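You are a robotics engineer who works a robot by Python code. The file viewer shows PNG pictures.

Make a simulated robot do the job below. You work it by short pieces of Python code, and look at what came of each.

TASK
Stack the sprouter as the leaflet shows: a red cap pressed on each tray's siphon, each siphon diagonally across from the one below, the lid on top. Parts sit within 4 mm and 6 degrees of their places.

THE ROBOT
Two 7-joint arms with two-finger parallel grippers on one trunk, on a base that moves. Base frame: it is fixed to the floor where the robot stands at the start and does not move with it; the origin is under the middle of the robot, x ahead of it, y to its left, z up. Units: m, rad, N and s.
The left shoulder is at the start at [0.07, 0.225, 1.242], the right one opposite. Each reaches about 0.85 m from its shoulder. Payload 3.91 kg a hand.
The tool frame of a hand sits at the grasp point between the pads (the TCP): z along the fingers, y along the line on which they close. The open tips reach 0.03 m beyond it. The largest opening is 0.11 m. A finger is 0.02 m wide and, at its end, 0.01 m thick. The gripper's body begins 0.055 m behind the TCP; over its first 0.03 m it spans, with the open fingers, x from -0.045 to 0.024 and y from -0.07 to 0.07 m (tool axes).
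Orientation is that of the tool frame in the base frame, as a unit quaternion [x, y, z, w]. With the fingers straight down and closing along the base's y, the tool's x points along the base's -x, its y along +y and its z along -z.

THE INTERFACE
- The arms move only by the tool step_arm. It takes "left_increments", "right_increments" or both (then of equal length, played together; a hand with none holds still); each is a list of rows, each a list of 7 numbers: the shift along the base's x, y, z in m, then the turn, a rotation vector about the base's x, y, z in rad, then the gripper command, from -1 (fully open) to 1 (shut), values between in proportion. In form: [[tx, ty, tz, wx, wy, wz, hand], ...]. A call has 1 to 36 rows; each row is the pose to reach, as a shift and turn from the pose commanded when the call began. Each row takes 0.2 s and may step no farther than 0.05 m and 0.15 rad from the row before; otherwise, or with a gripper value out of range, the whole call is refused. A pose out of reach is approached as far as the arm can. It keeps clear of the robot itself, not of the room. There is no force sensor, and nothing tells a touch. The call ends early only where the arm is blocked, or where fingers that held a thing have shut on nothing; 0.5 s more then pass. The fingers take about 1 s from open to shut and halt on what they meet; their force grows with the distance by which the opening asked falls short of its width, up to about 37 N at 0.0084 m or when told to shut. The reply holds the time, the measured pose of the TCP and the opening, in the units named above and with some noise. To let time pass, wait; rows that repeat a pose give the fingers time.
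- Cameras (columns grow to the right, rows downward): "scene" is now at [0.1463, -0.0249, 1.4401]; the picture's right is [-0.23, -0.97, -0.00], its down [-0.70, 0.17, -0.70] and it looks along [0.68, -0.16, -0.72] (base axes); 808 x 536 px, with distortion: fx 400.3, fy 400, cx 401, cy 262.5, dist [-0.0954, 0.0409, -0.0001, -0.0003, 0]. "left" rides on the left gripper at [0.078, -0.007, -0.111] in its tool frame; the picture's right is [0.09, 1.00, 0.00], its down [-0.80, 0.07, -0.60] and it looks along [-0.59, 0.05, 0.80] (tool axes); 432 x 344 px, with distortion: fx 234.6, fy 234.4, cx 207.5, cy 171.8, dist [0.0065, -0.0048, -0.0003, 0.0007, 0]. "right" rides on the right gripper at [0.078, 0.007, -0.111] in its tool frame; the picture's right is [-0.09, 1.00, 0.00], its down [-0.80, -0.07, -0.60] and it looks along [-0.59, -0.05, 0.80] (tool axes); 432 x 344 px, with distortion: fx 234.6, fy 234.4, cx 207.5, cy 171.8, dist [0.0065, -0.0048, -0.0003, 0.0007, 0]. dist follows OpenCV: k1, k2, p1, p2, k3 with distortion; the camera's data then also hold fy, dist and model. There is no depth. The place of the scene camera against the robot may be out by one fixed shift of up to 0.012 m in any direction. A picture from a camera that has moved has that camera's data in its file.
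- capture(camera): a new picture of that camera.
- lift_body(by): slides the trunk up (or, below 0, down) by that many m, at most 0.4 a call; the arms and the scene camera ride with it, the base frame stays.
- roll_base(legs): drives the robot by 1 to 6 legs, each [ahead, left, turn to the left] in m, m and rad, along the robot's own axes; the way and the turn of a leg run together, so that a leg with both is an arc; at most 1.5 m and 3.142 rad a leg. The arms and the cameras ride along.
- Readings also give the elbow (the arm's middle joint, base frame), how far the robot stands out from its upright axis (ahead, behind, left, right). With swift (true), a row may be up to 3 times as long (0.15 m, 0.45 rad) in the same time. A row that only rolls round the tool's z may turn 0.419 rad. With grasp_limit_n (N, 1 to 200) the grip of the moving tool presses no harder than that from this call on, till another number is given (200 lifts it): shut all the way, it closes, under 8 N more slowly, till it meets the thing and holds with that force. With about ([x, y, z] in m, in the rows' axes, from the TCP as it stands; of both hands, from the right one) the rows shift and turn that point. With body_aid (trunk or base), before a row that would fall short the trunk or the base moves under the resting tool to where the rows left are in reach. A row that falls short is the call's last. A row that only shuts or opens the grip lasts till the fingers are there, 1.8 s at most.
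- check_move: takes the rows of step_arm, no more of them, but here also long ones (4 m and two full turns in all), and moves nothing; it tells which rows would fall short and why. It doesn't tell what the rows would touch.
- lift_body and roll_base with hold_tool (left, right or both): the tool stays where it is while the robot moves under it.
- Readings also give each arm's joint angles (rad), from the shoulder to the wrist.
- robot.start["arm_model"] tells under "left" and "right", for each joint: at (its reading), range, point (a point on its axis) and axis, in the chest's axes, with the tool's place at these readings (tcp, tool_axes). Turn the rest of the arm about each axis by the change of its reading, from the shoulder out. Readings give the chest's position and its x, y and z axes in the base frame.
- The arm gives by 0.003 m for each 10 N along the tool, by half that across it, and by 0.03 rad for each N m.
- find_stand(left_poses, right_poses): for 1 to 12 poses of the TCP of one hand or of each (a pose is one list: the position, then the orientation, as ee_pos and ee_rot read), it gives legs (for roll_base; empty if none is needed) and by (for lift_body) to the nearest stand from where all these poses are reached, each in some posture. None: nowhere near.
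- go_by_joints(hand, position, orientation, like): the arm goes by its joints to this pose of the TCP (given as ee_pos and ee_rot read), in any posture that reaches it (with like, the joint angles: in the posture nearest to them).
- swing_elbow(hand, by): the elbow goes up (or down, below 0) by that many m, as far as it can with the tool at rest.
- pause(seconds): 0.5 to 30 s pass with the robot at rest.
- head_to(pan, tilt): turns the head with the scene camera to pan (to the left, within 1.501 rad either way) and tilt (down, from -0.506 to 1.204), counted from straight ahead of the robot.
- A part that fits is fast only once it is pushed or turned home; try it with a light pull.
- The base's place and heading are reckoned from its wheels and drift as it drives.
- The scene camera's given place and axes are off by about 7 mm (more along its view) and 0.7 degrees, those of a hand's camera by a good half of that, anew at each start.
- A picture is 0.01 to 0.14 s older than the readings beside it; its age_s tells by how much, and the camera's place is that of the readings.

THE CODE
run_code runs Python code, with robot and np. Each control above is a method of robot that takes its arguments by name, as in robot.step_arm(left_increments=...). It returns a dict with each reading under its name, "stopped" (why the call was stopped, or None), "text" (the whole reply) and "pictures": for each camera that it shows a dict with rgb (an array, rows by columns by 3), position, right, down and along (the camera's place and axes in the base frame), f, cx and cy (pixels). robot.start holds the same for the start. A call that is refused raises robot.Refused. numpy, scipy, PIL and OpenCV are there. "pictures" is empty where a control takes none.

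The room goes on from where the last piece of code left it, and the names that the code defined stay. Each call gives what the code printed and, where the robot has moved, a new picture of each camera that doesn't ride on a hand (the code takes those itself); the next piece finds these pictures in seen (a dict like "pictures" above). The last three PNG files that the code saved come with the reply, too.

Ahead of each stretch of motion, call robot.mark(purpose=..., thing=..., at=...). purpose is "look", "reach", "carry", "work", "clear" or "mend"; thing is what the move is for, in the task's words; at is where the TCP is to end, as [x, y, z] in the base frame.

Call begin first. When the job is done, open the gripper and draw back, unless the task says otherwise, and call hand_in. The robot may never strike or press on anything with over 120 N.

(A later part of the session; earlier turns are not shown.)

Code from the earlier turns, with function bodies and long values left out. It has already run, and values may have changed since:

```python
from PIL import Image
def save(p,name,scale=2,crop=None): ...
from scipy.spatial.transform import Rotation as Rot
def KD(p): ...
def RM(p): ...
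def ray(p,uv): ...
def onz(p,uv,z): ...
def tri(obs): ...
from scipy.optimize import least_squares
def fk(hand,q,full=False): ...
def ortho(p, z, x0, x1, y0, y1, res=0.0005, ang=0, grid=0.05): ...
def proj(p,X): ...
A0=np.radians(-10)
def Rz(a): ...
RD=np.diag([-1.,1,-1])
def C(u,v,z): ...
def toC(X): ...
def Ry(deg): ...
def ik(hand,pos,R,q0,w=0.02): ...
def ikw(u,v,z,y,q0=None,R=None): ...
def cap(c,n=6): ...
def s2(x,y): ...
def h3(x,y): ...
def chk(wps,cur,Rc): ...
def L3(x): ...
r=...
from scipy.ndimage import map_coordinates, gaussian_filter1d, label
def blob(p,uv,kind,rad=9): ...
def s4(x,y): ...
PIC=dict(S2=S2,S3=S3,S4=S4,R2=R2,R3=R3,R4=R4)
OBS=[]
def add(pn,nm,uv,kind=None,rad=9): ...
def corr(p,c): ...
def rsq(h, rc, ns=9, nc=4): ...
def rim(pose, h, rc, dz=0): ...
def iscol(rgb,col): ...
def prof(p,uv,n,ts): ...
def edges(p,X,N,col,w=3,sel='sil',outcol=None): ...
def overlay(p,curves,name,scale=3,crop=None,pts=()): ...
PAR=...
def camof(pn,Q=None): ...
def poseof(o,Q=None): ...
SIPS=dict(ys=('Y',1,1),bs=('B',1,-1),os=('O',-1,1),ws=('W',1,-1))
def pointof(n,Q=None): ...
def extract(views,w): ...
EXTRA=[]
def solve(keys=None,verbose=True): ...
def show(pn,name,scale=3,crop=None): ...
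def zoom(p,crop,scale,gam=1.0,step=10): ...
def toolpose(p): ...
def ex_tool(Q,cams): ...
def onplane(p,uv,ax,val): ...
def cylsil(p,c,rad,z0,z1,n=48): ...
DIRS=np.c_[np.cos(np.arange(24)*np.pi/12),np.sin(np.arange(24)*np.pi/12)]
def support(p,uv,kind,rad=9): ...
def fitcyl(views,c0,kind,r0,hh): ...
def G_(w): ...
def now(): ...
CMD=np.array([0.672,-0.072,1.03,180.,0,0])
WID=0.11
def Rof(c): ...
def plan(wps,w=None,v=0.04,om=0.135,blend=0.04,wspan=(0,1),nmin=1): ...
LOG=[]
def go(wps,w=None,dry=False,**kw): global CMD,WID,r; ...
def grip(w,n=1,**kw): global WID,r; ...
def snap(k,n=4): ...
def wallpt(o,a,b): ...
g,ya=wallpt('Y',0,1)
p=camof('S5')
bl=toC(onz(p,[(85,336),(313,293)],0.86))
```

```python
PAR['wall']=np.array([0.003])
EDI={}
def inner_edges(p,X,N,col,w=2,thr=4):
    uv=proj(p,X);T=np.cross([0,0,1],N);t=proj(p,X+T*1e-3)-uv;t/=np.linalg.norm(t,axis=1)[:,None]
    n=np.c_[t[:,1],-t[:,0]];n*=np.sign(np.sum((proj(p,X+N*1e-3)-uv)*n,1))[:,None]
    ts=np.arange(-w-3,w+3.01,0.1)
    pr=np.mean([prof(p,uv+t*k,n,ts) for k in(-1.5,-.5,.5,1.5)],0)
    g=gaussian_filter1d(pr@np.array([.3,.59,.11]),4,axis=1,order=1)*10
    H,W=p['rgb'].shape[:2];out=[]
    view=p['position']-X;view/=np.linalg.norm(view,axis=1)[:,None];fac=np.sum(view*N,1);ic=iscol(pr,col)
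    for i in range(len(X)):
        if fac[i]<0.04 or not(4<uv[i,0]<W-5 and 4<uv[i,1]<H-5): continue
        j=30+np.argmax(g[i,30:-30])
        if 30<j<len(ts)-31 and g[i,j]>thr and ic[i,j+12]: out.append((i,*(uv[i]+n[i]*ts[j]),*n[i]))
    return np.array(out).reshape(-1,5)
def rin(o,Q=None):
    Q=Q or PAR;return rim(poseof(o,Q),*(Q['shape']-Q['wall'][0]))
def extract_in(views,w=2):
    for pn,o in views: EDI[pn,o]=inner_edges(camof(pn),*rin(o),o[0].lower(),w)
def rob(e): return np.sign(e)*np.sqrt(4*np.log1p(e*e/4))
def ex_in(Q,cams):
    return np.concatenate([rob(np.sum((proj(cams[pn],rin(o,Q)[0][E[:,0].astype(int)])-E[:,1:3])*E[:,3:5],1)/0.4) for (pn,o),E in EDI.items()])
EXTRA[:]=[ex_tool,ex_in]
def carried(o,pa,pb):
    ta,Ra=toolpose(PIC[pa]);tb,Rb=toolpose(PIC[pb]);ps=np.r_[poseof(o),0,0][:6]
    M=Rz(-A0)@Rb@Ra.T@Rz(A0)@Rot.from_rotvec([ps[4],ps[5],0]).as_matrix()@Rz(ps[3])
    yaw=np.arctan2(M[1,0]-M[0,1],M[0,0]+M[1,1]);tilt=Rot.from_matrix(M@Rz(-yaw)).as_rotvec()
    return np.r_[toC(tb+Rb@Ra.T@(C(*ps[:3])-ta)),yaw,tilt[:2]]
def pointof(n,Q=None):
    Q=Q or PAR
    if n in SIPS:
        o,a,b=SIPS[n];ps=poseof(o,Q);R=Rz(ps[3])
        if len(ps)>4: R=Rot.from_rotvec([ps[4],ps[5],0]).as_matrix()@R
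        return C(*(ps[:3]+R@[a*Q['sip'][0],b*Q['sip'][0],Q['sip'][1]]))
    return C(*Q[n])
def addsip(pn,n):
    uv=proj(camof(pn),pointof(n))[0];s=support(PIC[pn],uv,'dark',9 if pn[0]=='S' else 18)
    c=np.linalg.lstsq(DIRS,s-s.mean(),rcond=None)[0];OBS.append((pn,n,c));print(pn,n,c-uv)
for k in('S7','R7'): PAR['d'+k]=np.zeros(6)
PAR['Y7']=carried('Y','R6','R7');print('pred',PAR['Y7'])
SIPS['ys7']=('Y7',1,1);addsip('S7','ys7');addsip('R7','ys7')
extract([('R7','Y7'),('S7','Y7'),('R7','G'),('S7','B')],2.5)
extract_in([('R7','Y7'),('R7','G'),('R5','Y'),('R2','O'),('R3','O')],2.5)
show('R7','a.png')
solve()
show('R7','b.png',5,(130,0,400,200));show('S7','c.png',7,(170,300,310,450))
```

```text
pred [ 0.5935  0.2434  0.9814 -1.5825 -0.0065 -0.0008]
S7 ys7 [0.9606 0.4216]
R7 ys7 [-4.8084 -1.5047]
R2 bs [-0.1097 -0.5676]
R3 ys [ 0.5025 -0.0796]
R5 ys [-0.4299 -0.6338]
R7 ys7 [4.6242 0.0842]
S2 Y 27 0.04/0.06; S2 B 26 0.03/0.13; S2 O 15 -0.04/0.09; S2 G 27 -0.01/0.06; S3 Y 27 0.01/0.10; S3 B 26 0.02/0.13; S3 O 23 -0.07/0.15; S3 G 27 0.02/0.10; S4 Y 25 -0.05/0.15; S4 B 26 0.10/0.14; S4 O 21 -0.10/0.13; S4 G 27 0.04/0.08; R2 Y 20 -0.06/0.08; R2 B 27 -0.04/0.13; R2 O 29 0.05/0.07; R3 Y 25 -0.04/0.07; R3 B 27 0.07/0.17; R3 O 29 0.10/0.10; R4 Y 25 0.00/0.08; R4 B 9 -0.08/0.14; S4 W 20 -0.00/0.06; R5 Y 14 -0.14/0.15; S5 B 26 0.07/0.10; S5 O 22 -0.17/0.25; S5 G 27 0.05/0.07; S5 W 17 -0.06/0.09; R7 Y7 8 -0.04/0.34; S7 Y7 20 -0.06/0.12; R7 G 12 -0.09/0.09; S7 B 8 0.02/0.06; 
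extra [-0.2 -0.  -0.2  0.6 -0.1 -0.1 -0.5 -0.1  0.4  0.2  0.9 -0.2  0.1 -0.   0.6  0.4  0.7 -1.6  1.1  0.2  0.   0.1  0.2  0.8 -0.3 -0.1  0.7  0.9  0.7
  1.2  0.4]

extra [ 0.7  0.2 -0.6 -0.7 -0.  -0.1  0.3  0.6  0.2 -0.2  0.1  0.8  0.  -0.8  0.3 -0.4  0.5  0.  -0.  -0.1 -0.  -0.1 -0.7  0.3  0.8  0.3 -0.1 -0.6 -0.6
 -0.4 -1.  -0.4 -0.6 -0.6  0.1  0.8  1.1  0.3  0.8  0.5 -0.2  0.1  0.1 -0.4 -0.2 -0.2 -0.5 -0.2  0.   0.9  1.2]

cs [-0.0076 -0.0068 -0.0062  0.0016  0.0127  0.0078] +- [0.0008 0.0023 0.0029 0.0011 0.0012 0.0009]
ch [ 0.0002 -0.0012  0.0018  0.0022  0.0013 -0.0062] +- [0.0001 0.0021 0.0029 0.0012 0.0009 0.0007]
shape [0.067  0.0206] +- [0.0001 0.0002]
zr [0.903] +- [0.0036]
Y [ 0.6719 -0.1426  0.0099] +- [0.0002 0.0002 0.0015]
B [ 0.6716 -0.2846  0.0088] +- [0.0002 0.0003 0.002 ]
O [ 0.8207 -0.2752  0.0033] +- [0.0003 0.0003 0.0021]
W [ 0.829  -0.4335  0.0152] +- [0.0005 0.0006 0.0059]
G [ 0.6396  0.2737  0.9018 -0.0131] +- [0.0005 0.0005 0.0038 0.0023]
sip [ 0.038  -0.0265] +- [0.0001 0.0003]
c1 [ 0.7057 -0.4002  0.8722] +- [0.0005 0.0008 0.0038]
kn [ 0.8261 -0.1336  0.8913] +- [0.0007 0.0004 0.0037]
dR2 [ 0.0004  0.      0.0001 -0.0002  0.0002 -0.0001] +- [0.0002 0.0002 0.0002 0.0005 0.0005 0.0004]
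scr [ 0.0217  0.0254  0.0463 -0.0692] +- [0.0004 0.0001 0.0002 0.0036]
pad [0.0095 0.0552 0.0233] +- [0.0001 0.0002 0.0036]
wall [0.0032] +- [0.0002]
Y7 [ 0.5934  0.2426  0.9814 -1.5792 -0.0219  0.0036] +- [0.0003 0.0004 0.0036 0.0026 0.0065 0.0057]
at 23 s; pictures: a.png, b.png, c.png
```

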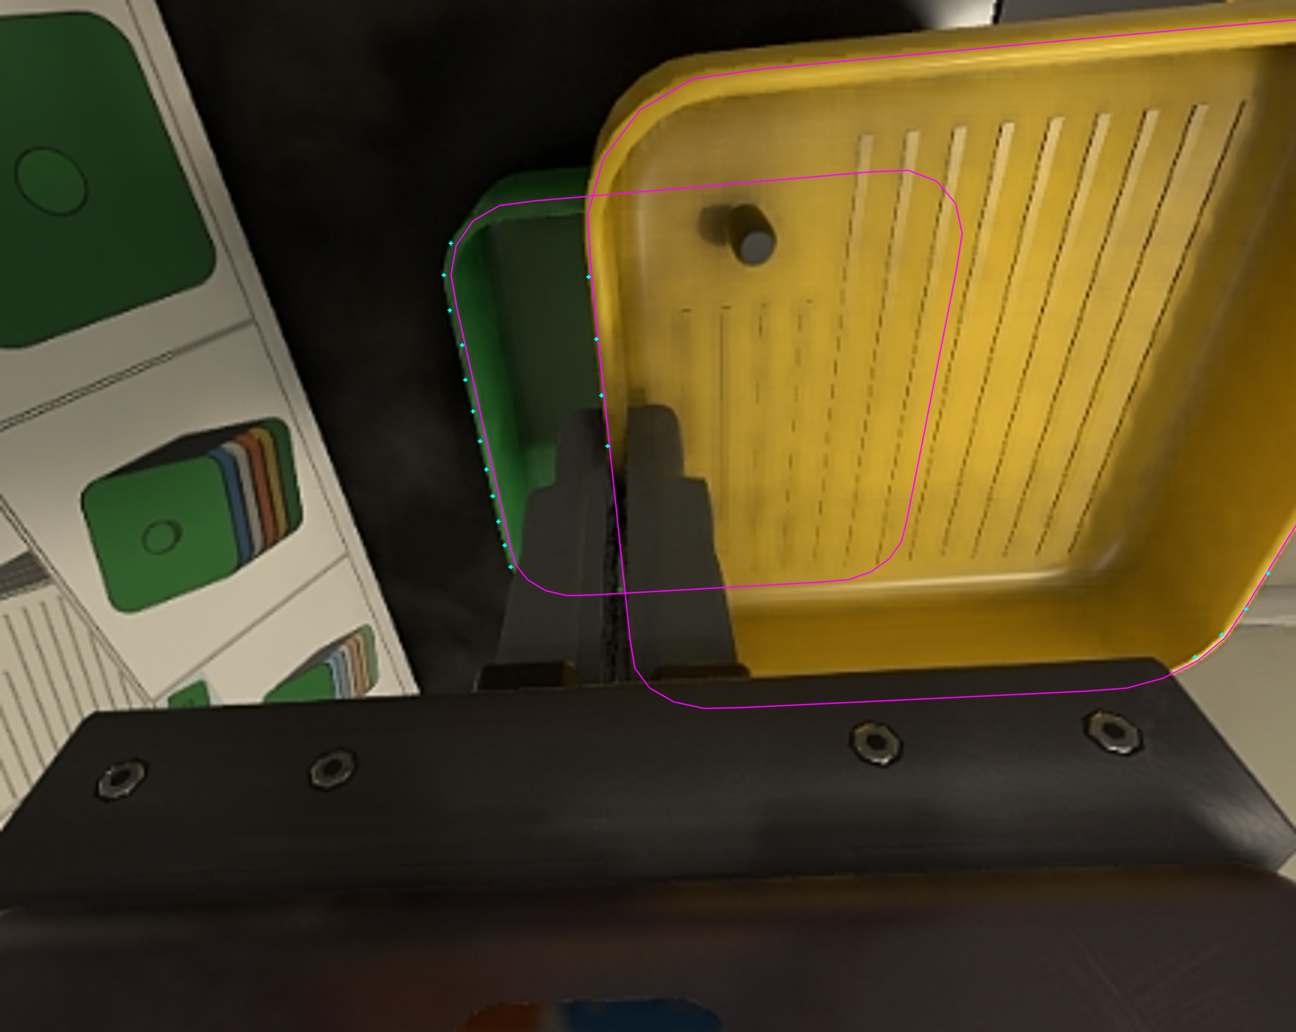

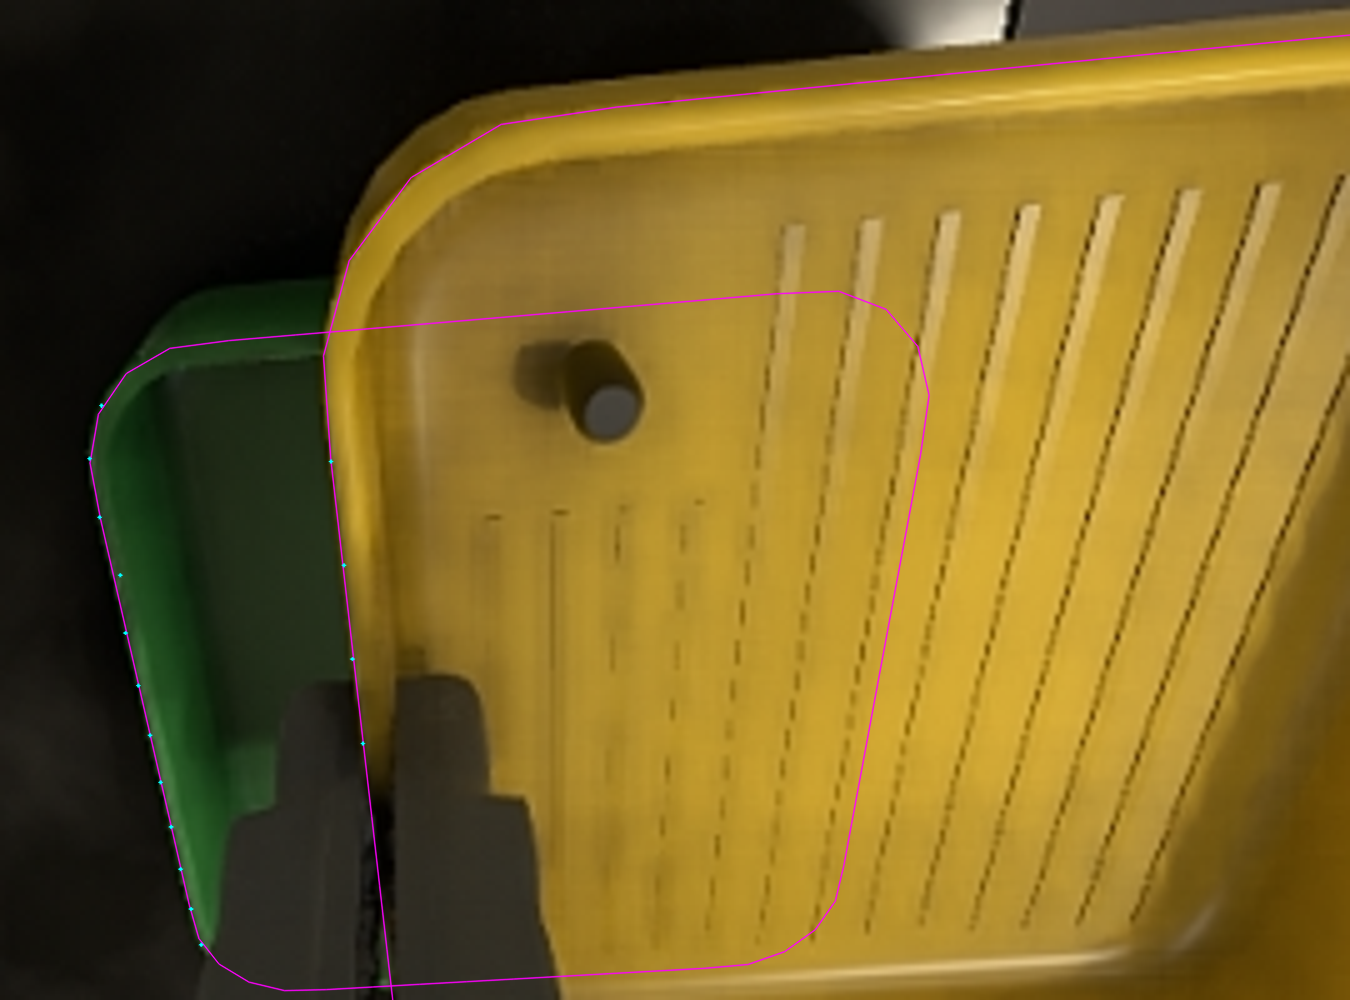

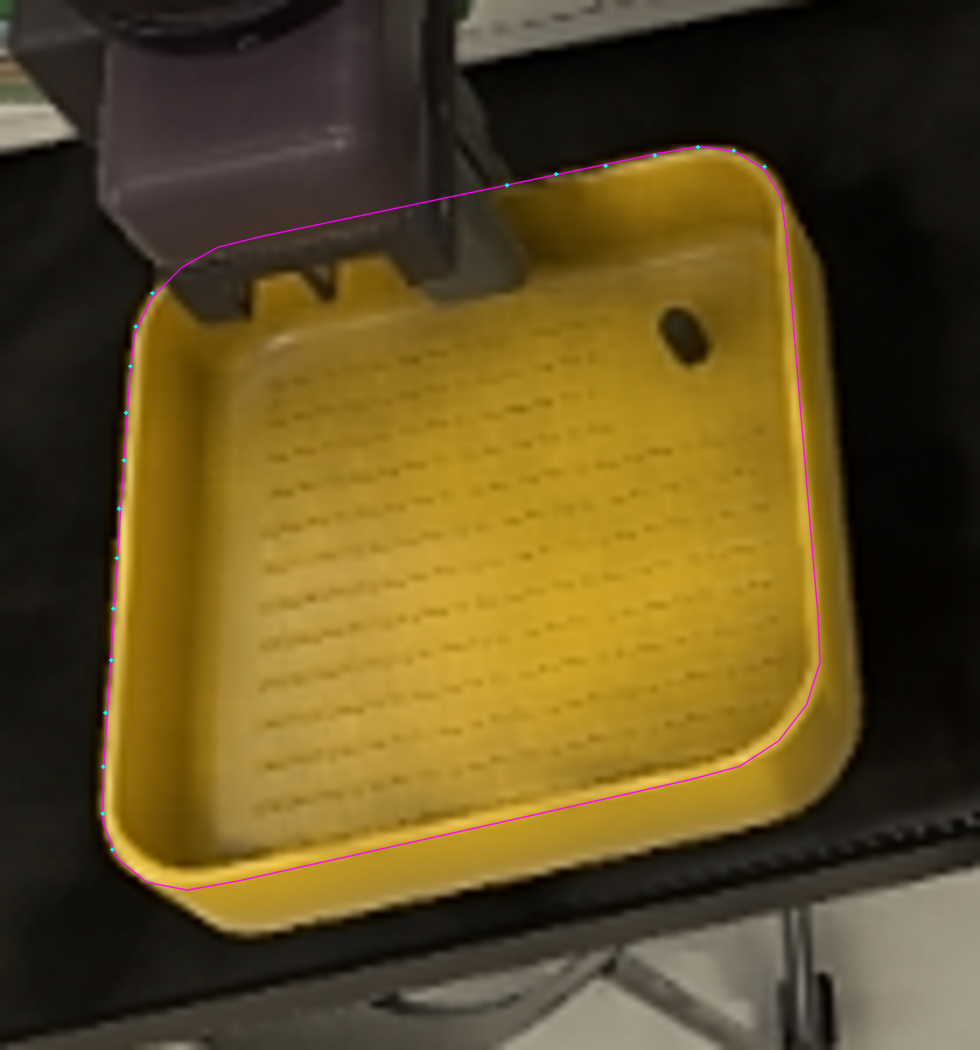

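```python
OBS[:]=[o for o in OBS if o[:2] not in(('R7','ys7'),('R5','ys'))]
OBS.append(('R7','ys7',np.array([250.1,77.5])));OBS.append(('R5','ys',np.array([250.3,79.0])))
solve(verbose=False)
print(PAR['G'],PAR['Y7'],carried('Y','R6','R7'))
def aim(held,m,tgt,dz,turn):
    # tool pose (as measured) that puts the held part's rim centre on tgt, dz above its rim
    dy=(tgt[3]+turn-held[3]+np.pi/4)%(np.pi/2)-np.pi/4
    return np.r_[np.array(tgt[:3])+[0,0,dz]+Rz(dy)@(m[:3]-held[:3]),m[3]+np.degrees(dy)]
m=now();H=(PAR['Y7']+carried('Y','R6','R7'))/2
T=aim(H,m,PAR['G'],0.047,0);print(T)
Tc=T-(m-CMD)[:4]
go([Tc+[0,0,0.02,0],Tc],v=0.02,blend=0.02)
snap(8);save(PIC['R8'],'a.png',3);save(PIC['S8'],'b.png',7,(160,290,310,440))
print(now()[:4]-T)
```

```text
[ 0.6396  0.2736  0.9021 -0.0133] [ 0.5933  0.2427  0.9815 -1.5799 -0.0154 -0.001 ] [ 0.5936  0.2432  0.9811 -1.5838 -0.0065 -0.0008]
[ 0.7053  0.2752  0.9522 89.3297]
rows 6 stopped None cmd [ 0.7061  0.2756  0.9528 89.222   0.      0.    ] 
  err [-0.0021 -0.0009 -0.0006  0.2984 -0.1045  0.0395] read [-0.0002  0.0008 -0.0003] w 0.0024 q [1.648, -0.052, -2.051, 1.058, -1.175, 0.295, 1.506]
[-0.0013 -0.0006 -0.0001  0.1908]
at 25 s; pictures: scene, a.png, b.png
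```

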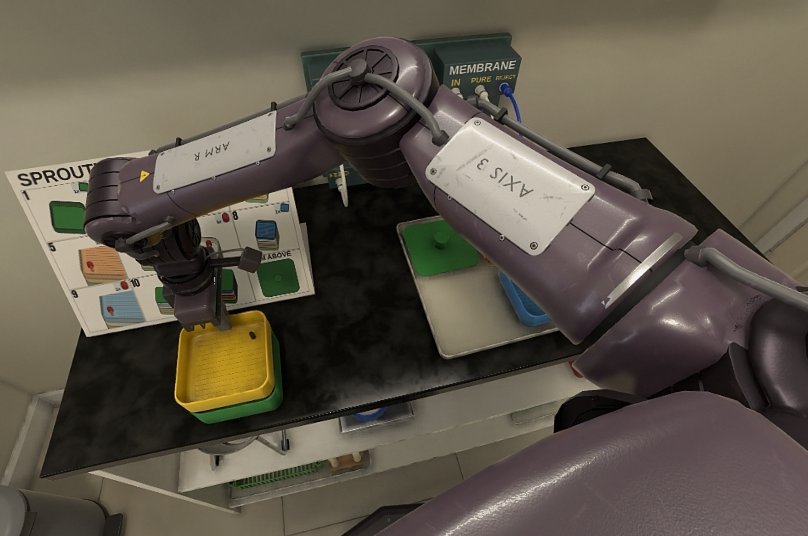

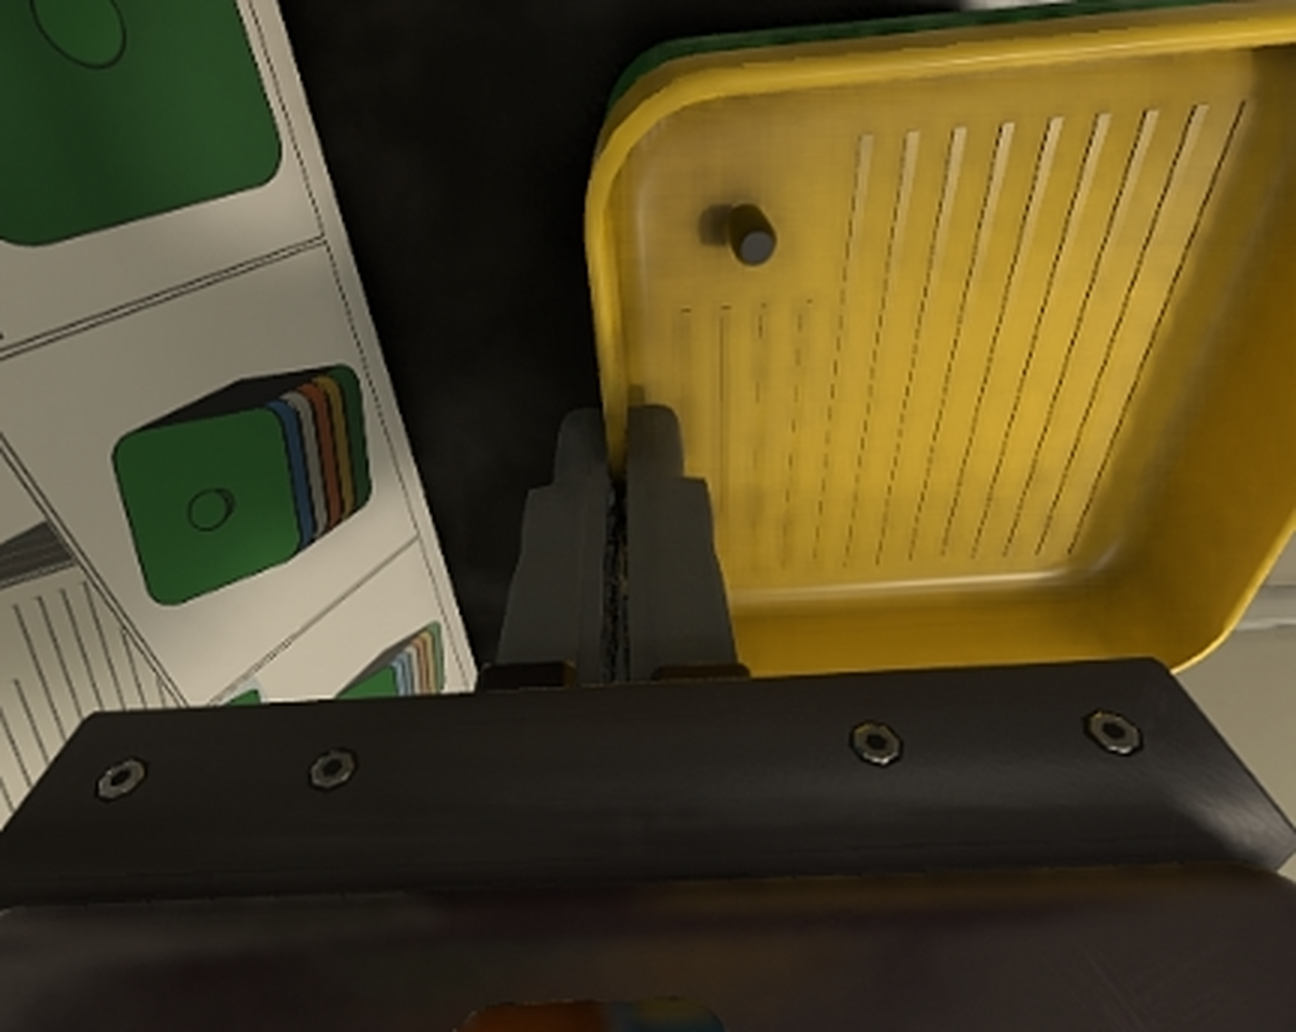

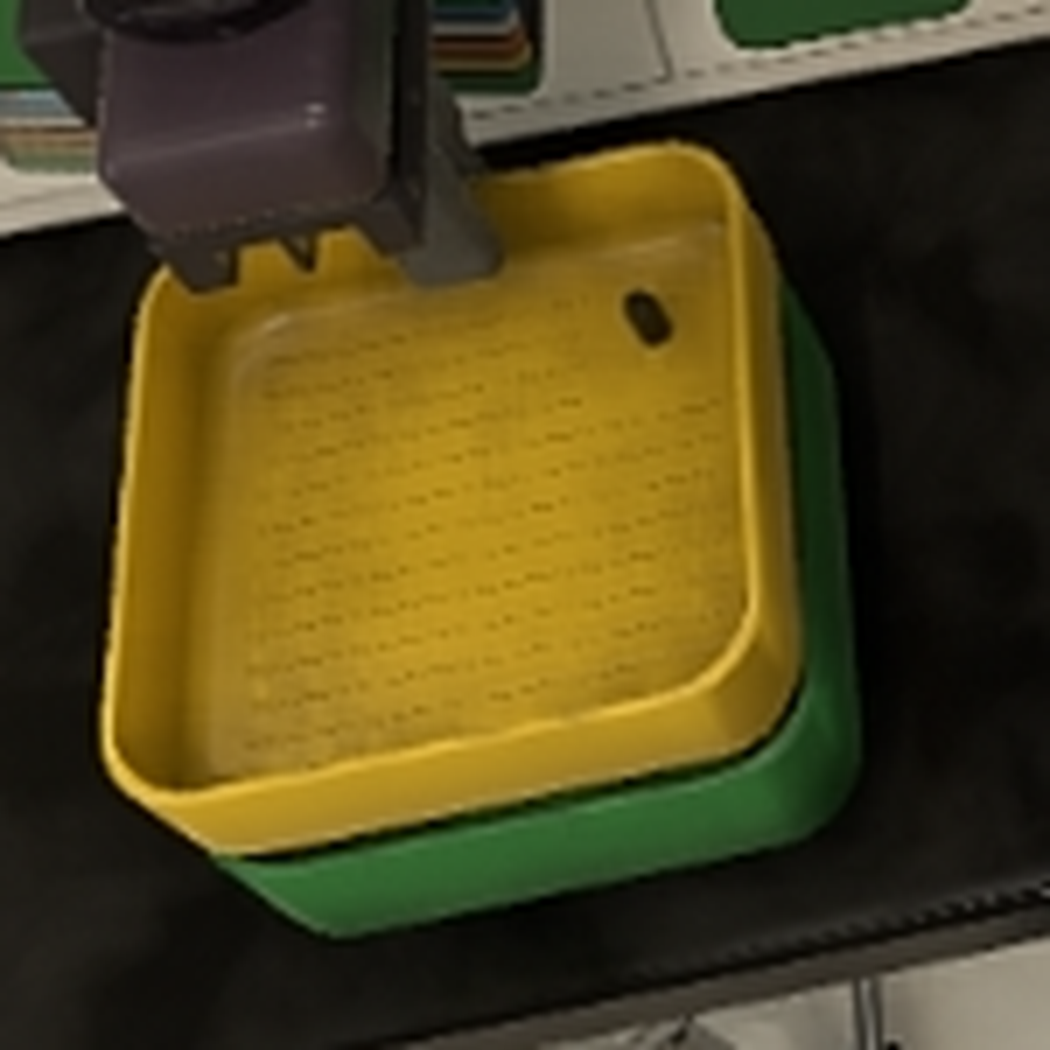

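```python
def fitpose(ps0,col,pns,sig=(.01,.01,.01,.05,.01,.01),w=2.5,sip=None,outc=False):
    ps=np.r_[ps0,0,0][:6].copy();p0=ps.copy()
    for ww in (w,1.5):
        ob=[]
        for pn in pns:
            p=camof(pn)
            ob.append((p,0,edges(p,*rim(ps,*PAR['shape']),col,ww)))
            if pn[0]=='R': ob.append((p,PAR['wall'][0],inner_edges(p,*rim(ps,*(PAR['shape']-PAR['wall'][0])),col,ww)))
        def f(x):
            return np.concatenate([(x-p0)/sig]+[rob(np.sum((proj(p,rim(x,*(PAR['shape']-t))[0][E[:,0].astype(int)])-E[:,1:3])*E[:,3:5],1)/0.3) for p,t,E in ob])
        s=least_squares(f,ps,x_scale=1e-3);ps=s.x
    print('fit',col,pns,ps,'+-',np.sqrt(np.diag(np.linalg.inv(s.jac.T@s.jac))),[len(o[2]) for o in ob],'rms %.2f'%np.std(s.fun[6:]))
    return ps
PAR['Hh']=H
Hp=carried('Hh','R7','R8');del PAR['Hh'];print(Hp)
fitpose(Hp,'y',['S8','R8'])
e=now()[:4]-T
c=CMD[:4]-e
go([c+[0,0,-0.002,0],c+[0,0,-0.011,0]],v=0.004,blend=0.0005)
snap(9);save(PIC['R9'],'a.png',3);save(PIC['S9'],'b.png',7,(160,290,310,440))
print(now()[:4]-T)
Y9=fitpose(Hp+[.001,0,-0.011,0,0,0],'y',['S9','R9'])
```

```text
[ 0.6383  0.2729  0.9491 -1.5808 -0.0108  0.0008]
fit y ['S8', 'R8'] [ 0.6384  0.2727  0.9497 -1.578  -0.016  -0.0019] +- [0.0001 0.0001 0.0002 0.0016 0.0035 0.0028] [22, 8, 10] rms 0.96
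rows 5 stopped None cmd [ 0.7074  0.2761  0.9418 89.0313  0.      0.    ] 
  err [-0.0008  0.0002  0.0072 -0.065   0.4058 -0.1518] read [0.0009 0.0007 0.006 ] w 0.0024 q [1.634, -0.058, -2.054, 1.035, -1.166, 0.293, 1.501]
[ 0.0013  0.0011 -0.0032 -0.3634]
fit y ['S9', 'R9'] [ 0.6409  0.2754  0.9393 -1.5798 -0.0355  0.0067] +- [0.0001 0.0001 0.0004 0.0024 0.0042 0.0036] [14, 11, 9] rms 1.09
at 26 s; pictures: scene, a.png, b.png
```

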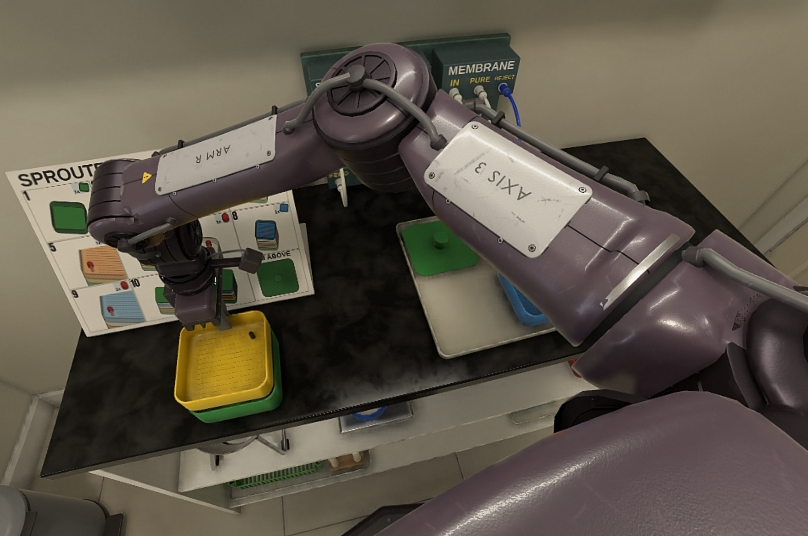

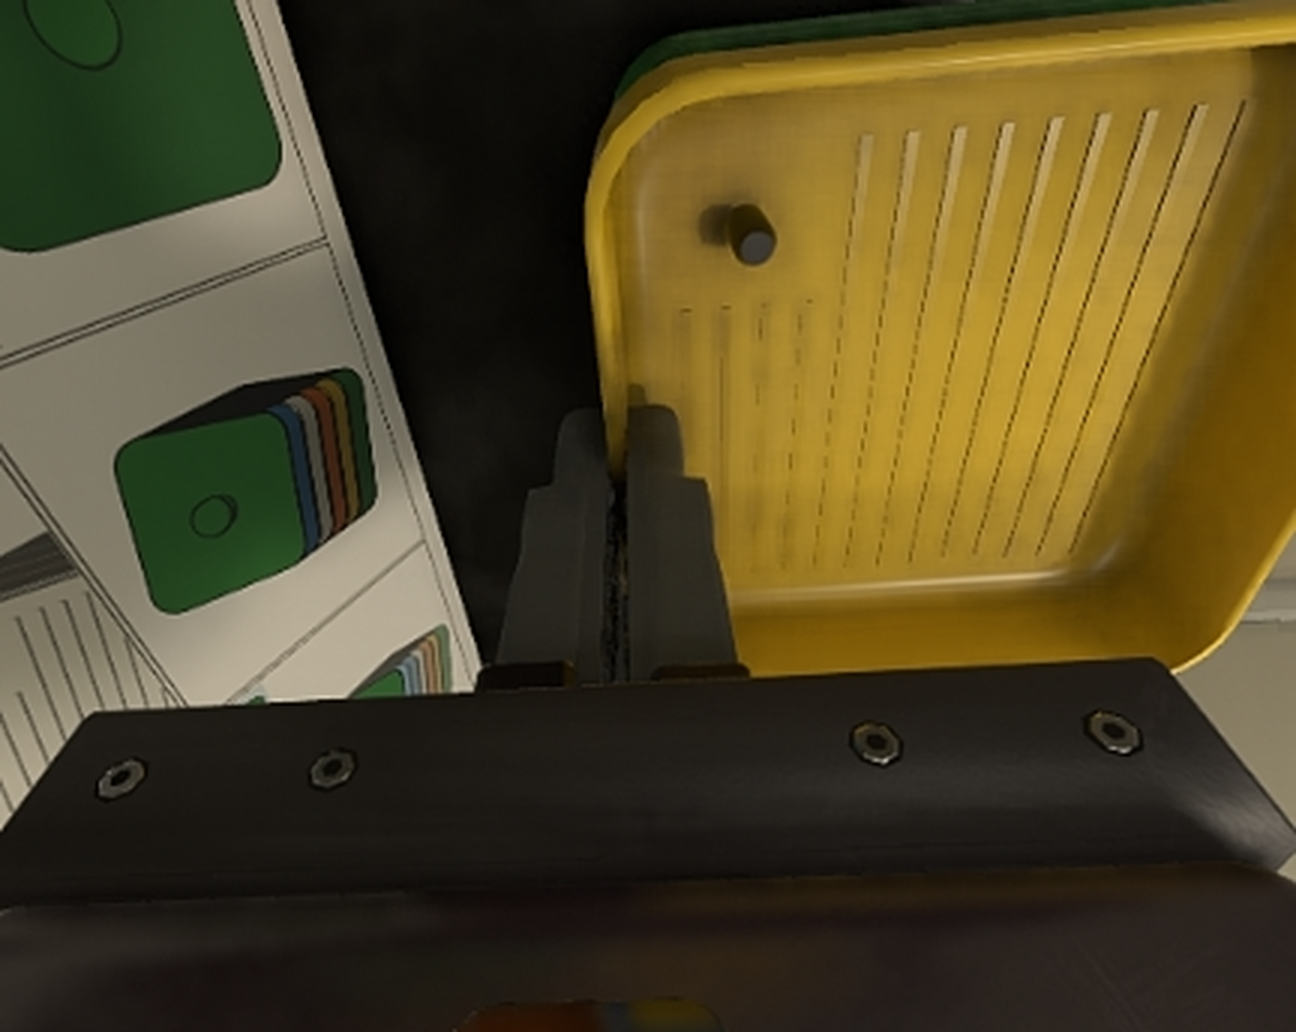

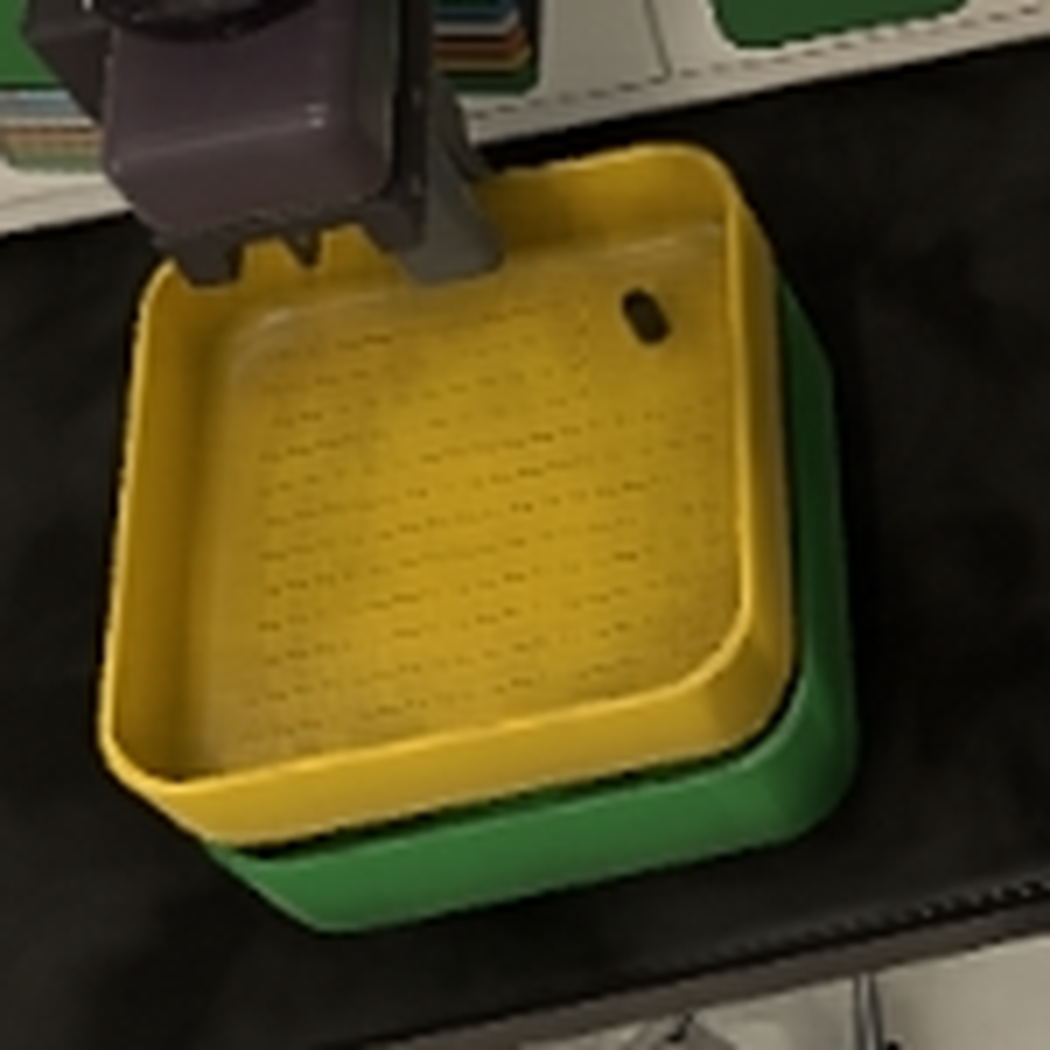

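```python
print(now(),PIC['S8']['position'],PIC['S9']['position'],PIC['S8']['along'],PIC['S9']['along'])
PAR['Hh']=H;Hp9=carried('Hh','R7','R9');del PAR['Hh'];print(Hp9)
Y9=fitpose(Hp9,'y',['S9','R9'])
Gp=PAR['G']
def botfit(pn,ps,dz,col='g',w=3,sel='front'):
    p=camof(pn);X,N=rim(ps,*PAR['shape'],dz=dz);E=edges(p,X,N,col,w,sel);i=E[:,0].astype(int)
    W=onz(p,E[:,1:3],ps[2]+dz);d=np.sum((W-X[i])*N[i],1)*1000
    print(pn,dz,' '.join('%d:%.1f'%(a,b) for a,b in zip(i,d)))
for pn in('S2','S4','S5','S8','S9'): botfit(pn,Gp,-0.0437)
for pn in('R7','R8','R9'): botfit(pn,Gp,-0.0437,sel='all')
for pn in('S2','S4','S5','R7'): botfit(pn,Gp,0,sel='sil')
for pn,o in(('S2','G'),('S4','G'),('S5','G'),('S2','Y'),('S4','Y'),('S7','Y7')):
    p=camof(pn);X,N=rin(o);E=inner_edges(p,X,N,o[0].lower(),2);i=E[:,0].astype(int)
    W=onz(p,E[:,1:3],poseof(o)[2]);d=np.sum((W-X[i])*N[i],1)*1000
    print(pn,o,'inner',' '.join('%d:%.1f'%(a,b) for a,b in zip(i,d)))
Image.fromarray(np.vstack([zoom(PIC[k],(180,0,330,45),10,.6) for k in('R8','R9')])).save('a.png')
Image.fromarray(np.vstack([zoom(PIC[k],(170,380,290,428),12,.6) for k in('S8','S9')])).save('b.png')
```

```text
[ 0.7066  0.2763  0.949  88.9663  0.4058 -0.1518] [0.3417 0.0138 1.4889] [0.339  0.0128 1.4894] [ 0.5527 -0.2447 -0.7966] [ 0.5542 -0.2442 -0.7957]
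[ 0.6409  0.2752  0.9457 -1.5905 -0.0019 -0.0025]
fit y ['S9', 'R9'] [ 0.6409  0.2749  0.9458 -1.5839 -0.0249  0.0103] +- [0.0001 0.0001 0.0002 0.0016 0.0033 0.0028] [22, 10, 10] rms 1.03
S2 -0.0437 25:0.1 26:-0.0 27:0.3 28:0.2 29:0.3 30:-0.0 31:0.3 32:-0.0 33:0.3 34:-0.0 35:0.2 36:0.2 37:0.3 38:0.0 39:0.1 40:0.5 41:0.2 42:0.5 43:0.6 44:0.5 45:0.5 46:0.6 47:0.6
S4 -0.0437 25:-0.0 26:0.2 27:0.5 28:0.3 29:0.5 30:0.3 31:0.5 32:0.2 33:0.5 34:0.2 35:0.3 36:0.3 37:0.5 38:0.3 39:0.3 40:0.5 41:0.3 42:0.3 43:0.3 44:0.2 45:0.5 46:0.2 47:0.2
S5 -0.0437 25:0.6 26:0.3 27:0.5 28:0.3 29:0.7 30:0.3 31:0.7 32:0.3 33:0.5 34:0.3 35:0.3 36:0.5 37:0.7 38:0.3 39:0.5 40:0.2 41:0.5 42:0.2 43:0.3 44:0.5 45:0.2 46:0.5 47:0.5
S8 -0.0437 25:0.6 26:0.3 27:0.5 28:0.3 29:0.5 30:0.2 31:0.5 32:0.2 33:0.5 34:0.3 35:0.3 36:0.5 37:0.5 38:0.3 39:0.5 40:0.2 41:0.5 42:0.3 43:0.3 44:0.7 45:0.2 46:0.5 47:0.5
S9 -0.0437 25:0.2 26:0.3 27:0.7 28:0.5 29:0.7 30:0.3 31:0.3 32:0.2 33:0.5 34:0.2 35:0.3 36:0.3 37:0.5 38:0.0 39:0.0 40:0.3 41:0.2 42:0.2 43:0.5 44:0.0 45:0.5 46:0.3 47:0.2
R7 -0.0437 49:0.3 50:0.8
R8 -0.0437 41:1.1 42:0.6 43:0.6 44:0.6 45:0.6 47:0.6 48:0.2 49:-0.4
R9 -0.0437 45:-0.9 46:-0.9 47:-0.9 48:-1.1 50:-1.0
S2 0 0:0.0 1:-0.2 2:0.0 3:-0.2 4:0.0 5:0.0 6:0.0 7:-0.2 8:0.0 9:0.2 10:-0.0 11:-0.2 12:-0.2 13:0.2 14:-0.2 15:0.2 16:-0.0 17:-0.0 18:0.1 19:0.1 20:-0.0 21:0.1 22:-0.1 23:-0.0 49:0.3 50:0.5 51:0.4
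S4 0 0:-0.2 1:-0.4 2:-0.2 3:0.0 4:-0.2 5:0.0 6:0.2 7:0.0 8:-0.2 9:0.2 10:-0.0 11:-0.2 12:-0.2 13:-0.2 14:0.2 15:-0.0 16:0.2 17:-0.2 18:0.3 19:0.2 20:-0.2 21:-0.0 22:0.1 23:0.1 49:0.3 50:0.2 51:0.2
S5 0 0:-0.4 1:-0.2 2:0.0 3:0.0 4:-0.2 5:-0.2 6:0.0 7:-0.2 8:-0.2 9:0.2 10:-0.0 11:-0.2 12:-0.2 13:-0.0 14:-0.3 15:0.3 16:0.2 17:-0.2 18:-0.0 19:-0.0 20:0.2 21:-0.2 22:-0.1 23:0.1 49:0.3 50:0.2 51:0.2
R7 0 0:0.1 1:0.3 2:0.3 3:-0.0 4:-0.0 5:0.1 6:0.1 7:0.1 8:-0.1 9:0.1 50:0.1 51:0.1
S2 G inner 24:0.1 25:0.1 26:0.4 27:0.4 28:0.4 29:0.6 30:0.4 31:0.7 32:0.4 33:0.7 34:0.6 35:0.3 36:0.0 37:0.0 38:0.4 39:0.6 40:0.6 41:0.7 42:0.1 43:0.4 44:0.4 45:0.6 46:0.5 47:0.3 48:0.4
S4 G inner 24:0.4 25:0.6 26:0.6 27:0.5 28:0.6 29:0.8 30:0.6 31:0.6 32:0.8 33:0.8 34:0.8 35:0.3 36:0.2 37:0.2 38:0.5 39:0.6 40:0.5 41:0.5 42:0.5 43:0.6 44:0.6 45:0.6 46:0.2 47:0.5 48:0.5
S5 G inner 24:0.4 25:0.6 26:0.8 27:0.8 28:0.8 29:0.6 30:0.8 31:0.6 32:0.8 33:0.8 34:0.9 35:0.5 37:0.2 38:0.3 39:0.5 40:0.6 41:0.2 42:0.5 43:0.8 44:0.3 45:0.5 46:0.8 47:0.5 48:0.5
S2 Y inner 12:0.0 13:0.3 14:0.3 15:0.5 16:0.3 17:0.5 18:0.7 19:0.5 20:0.7 21:0.2 22:-0.2 23:-0.3 24:-0.5 25:-0.5 26:-0.0 27:0.3 28:0.9 29:0.5 30:0.3 31:0.2 32:0.5 33:0.2 34:-0.0 35:-0.3 36:-0.2
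S4 Y inner 12:-0.2 13:0.0 14:0.7 15:0.4 16:0.4 17:0.2 18:0.5 19:0.4 20:1.6 21:1.0 22:-0.2 23:-0.2 24:-0.7 25:-0.7 26:-0.0 27:0.7 28:0.4 29:0.2 30:0.7 31:0.4 32:0.4 33:0.2 34:0.2 35:-0.0 36:-0.0
S7 Y7 inner 0:0.5 1:1.0 2:0.6 3:0.9 4:0.6 5:0.5 6:0.8 7:0.9 8:0.6 9:0.7 37:-0.2 38:-0.1 39:0.3 40:0.6 41:0.5 42:0.5 43:0.7 44:0.8 45:0.4 46:0.4 47:0.6 48:0.1 49:-0.2 50:-0.2 51:0.4
at 26 s; pictures: a.png, b.png
```

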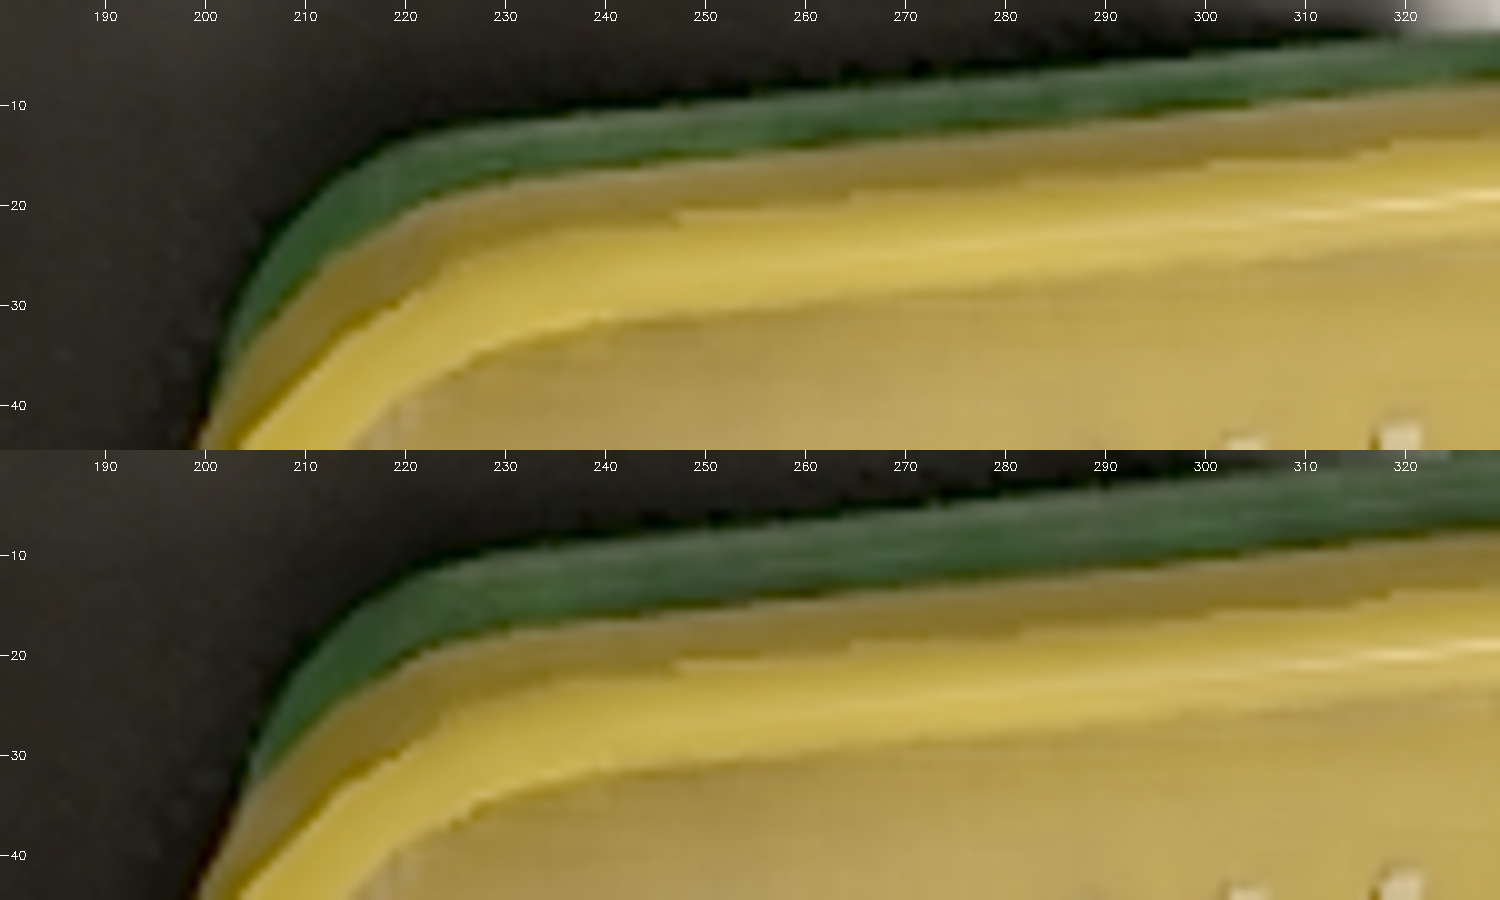

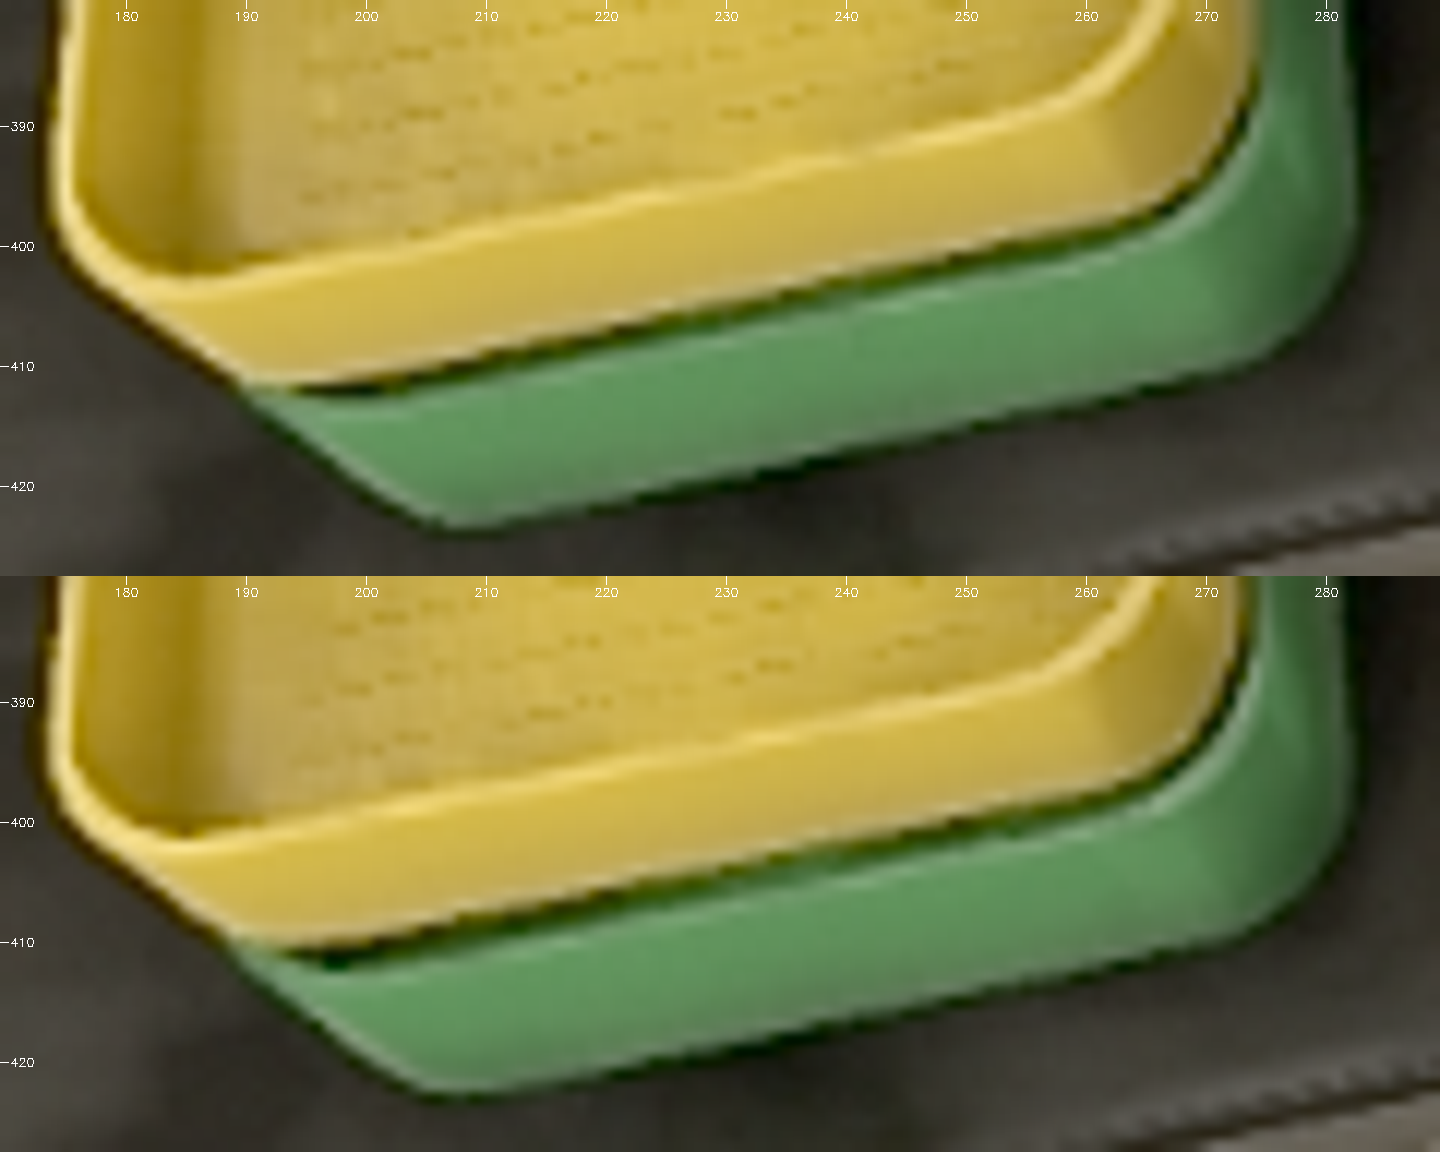

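```python
for k,hp in(('S7',H),('S8',Hp),('S9',Hp9)):
    print(hp);fitpose(hp,'y',[k],sig=(.01,.01,.0001,.05,.003,.003))
for k in('R4','R5','R6','R7','R8','R9'):
    t,R=toolpose(PIC[k]);print(k,toC(t))
print(r['text'])
for i in range(3): print(now())
```

```text
[ 0.5935  0.2429  0.9813 -1.5819 -0.0109 -0.0009]
fit y ['S7'] [ 0.5937  0.2426  0.9813 -1.5825 -0.0104 -0.001 ] +- [0.0002 0.0002 0.0001 0.0045 0.0029 0.003 ] [20] rms 0.37
[ 0.6383  0.2729  0.9491 -1.5808 -0.0108  0.0008]
fit y ['S8'] [ 0.639   0.2728  0.9491 -1.576  -0.0109  0.0015] +- [0.0003 0.0002 0.0001 0.0048 0.0029 0.003 ] [22] rms 0.87
[ 0.6409  0.2752  0.9457 -1.5905 -0.0019 -0.0025]
fit y ['S9'] [ 0.6412  0.274   0.9457 -1.5926 -0.0013 -0.0023] +- [0.0003 0.0002 0.0001 0.0049 0.0029 0.003 ] [20] rms 0.33
R4 [ 0.6692 -0.0724  1.03  ]
R5 [ 0.6694 -0.077   0.9057]
R6 [ 0.669  -0.0771  0.9063]
R7 [0.6592 0.2446 0.9845]
R8 [0.704  0.2747 0.9522]
R9 [0.7066 0.2763 0.949 ]
t: 26.2
left_ee_pos: [0.482, 0.5589, 1.1107]
left_ee_rot: [-0.084, 0.997, 0.0, 0.0]
left_gripper_width: 0.11
left_joint angles: [0.017, 2.293, -0.335, 2.011, -0.969, 0.522, 2.04]
left_elbow: [0.2167, 0.4958, 1.4939]
right_ee_pos: [0.7456, 0.1496, 0.9478]
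right_ee_rot: [-0.635, 0.773, 0.001, 0.003]
right_gripper_width: 0.0024
right_joint angles: [1.634, -0.058, -2.054, 1.035, -1.166, 0.293, 1.501]
right_elbow: [0.6019, -0.0921, 1.3152]
right joints allow a turn about the tool's z of: [1.745, -4.887]
trunk travel left (down, up): [-0.797, 0.143]
robot x, y, heading: [0.2088, 0.0347, 0.172]
stands out: [0.61, 0.265, 0.541, 0.284]
chest position: [0.2097, 0.0394, 1.3023]
chest axes: [[0.9859, 0.1675, -0.002], [-0.1675, 0.9859, -0.0017], [0.0017, 0.002, 1.0]]
head pan, tilt: [-0.579, 0.92]
[ 0.7066  0.2763  0.949  88.9663  0.4058 -0.1518]
[ 0.7066  0.2763  0.949  88.9663  0.4058 -0.1518]
[ 0.7066  0.2763  0.949  88.9663  0.4058 -0.1518]
at 26 s; pictures: none, as the robot has not moved
```

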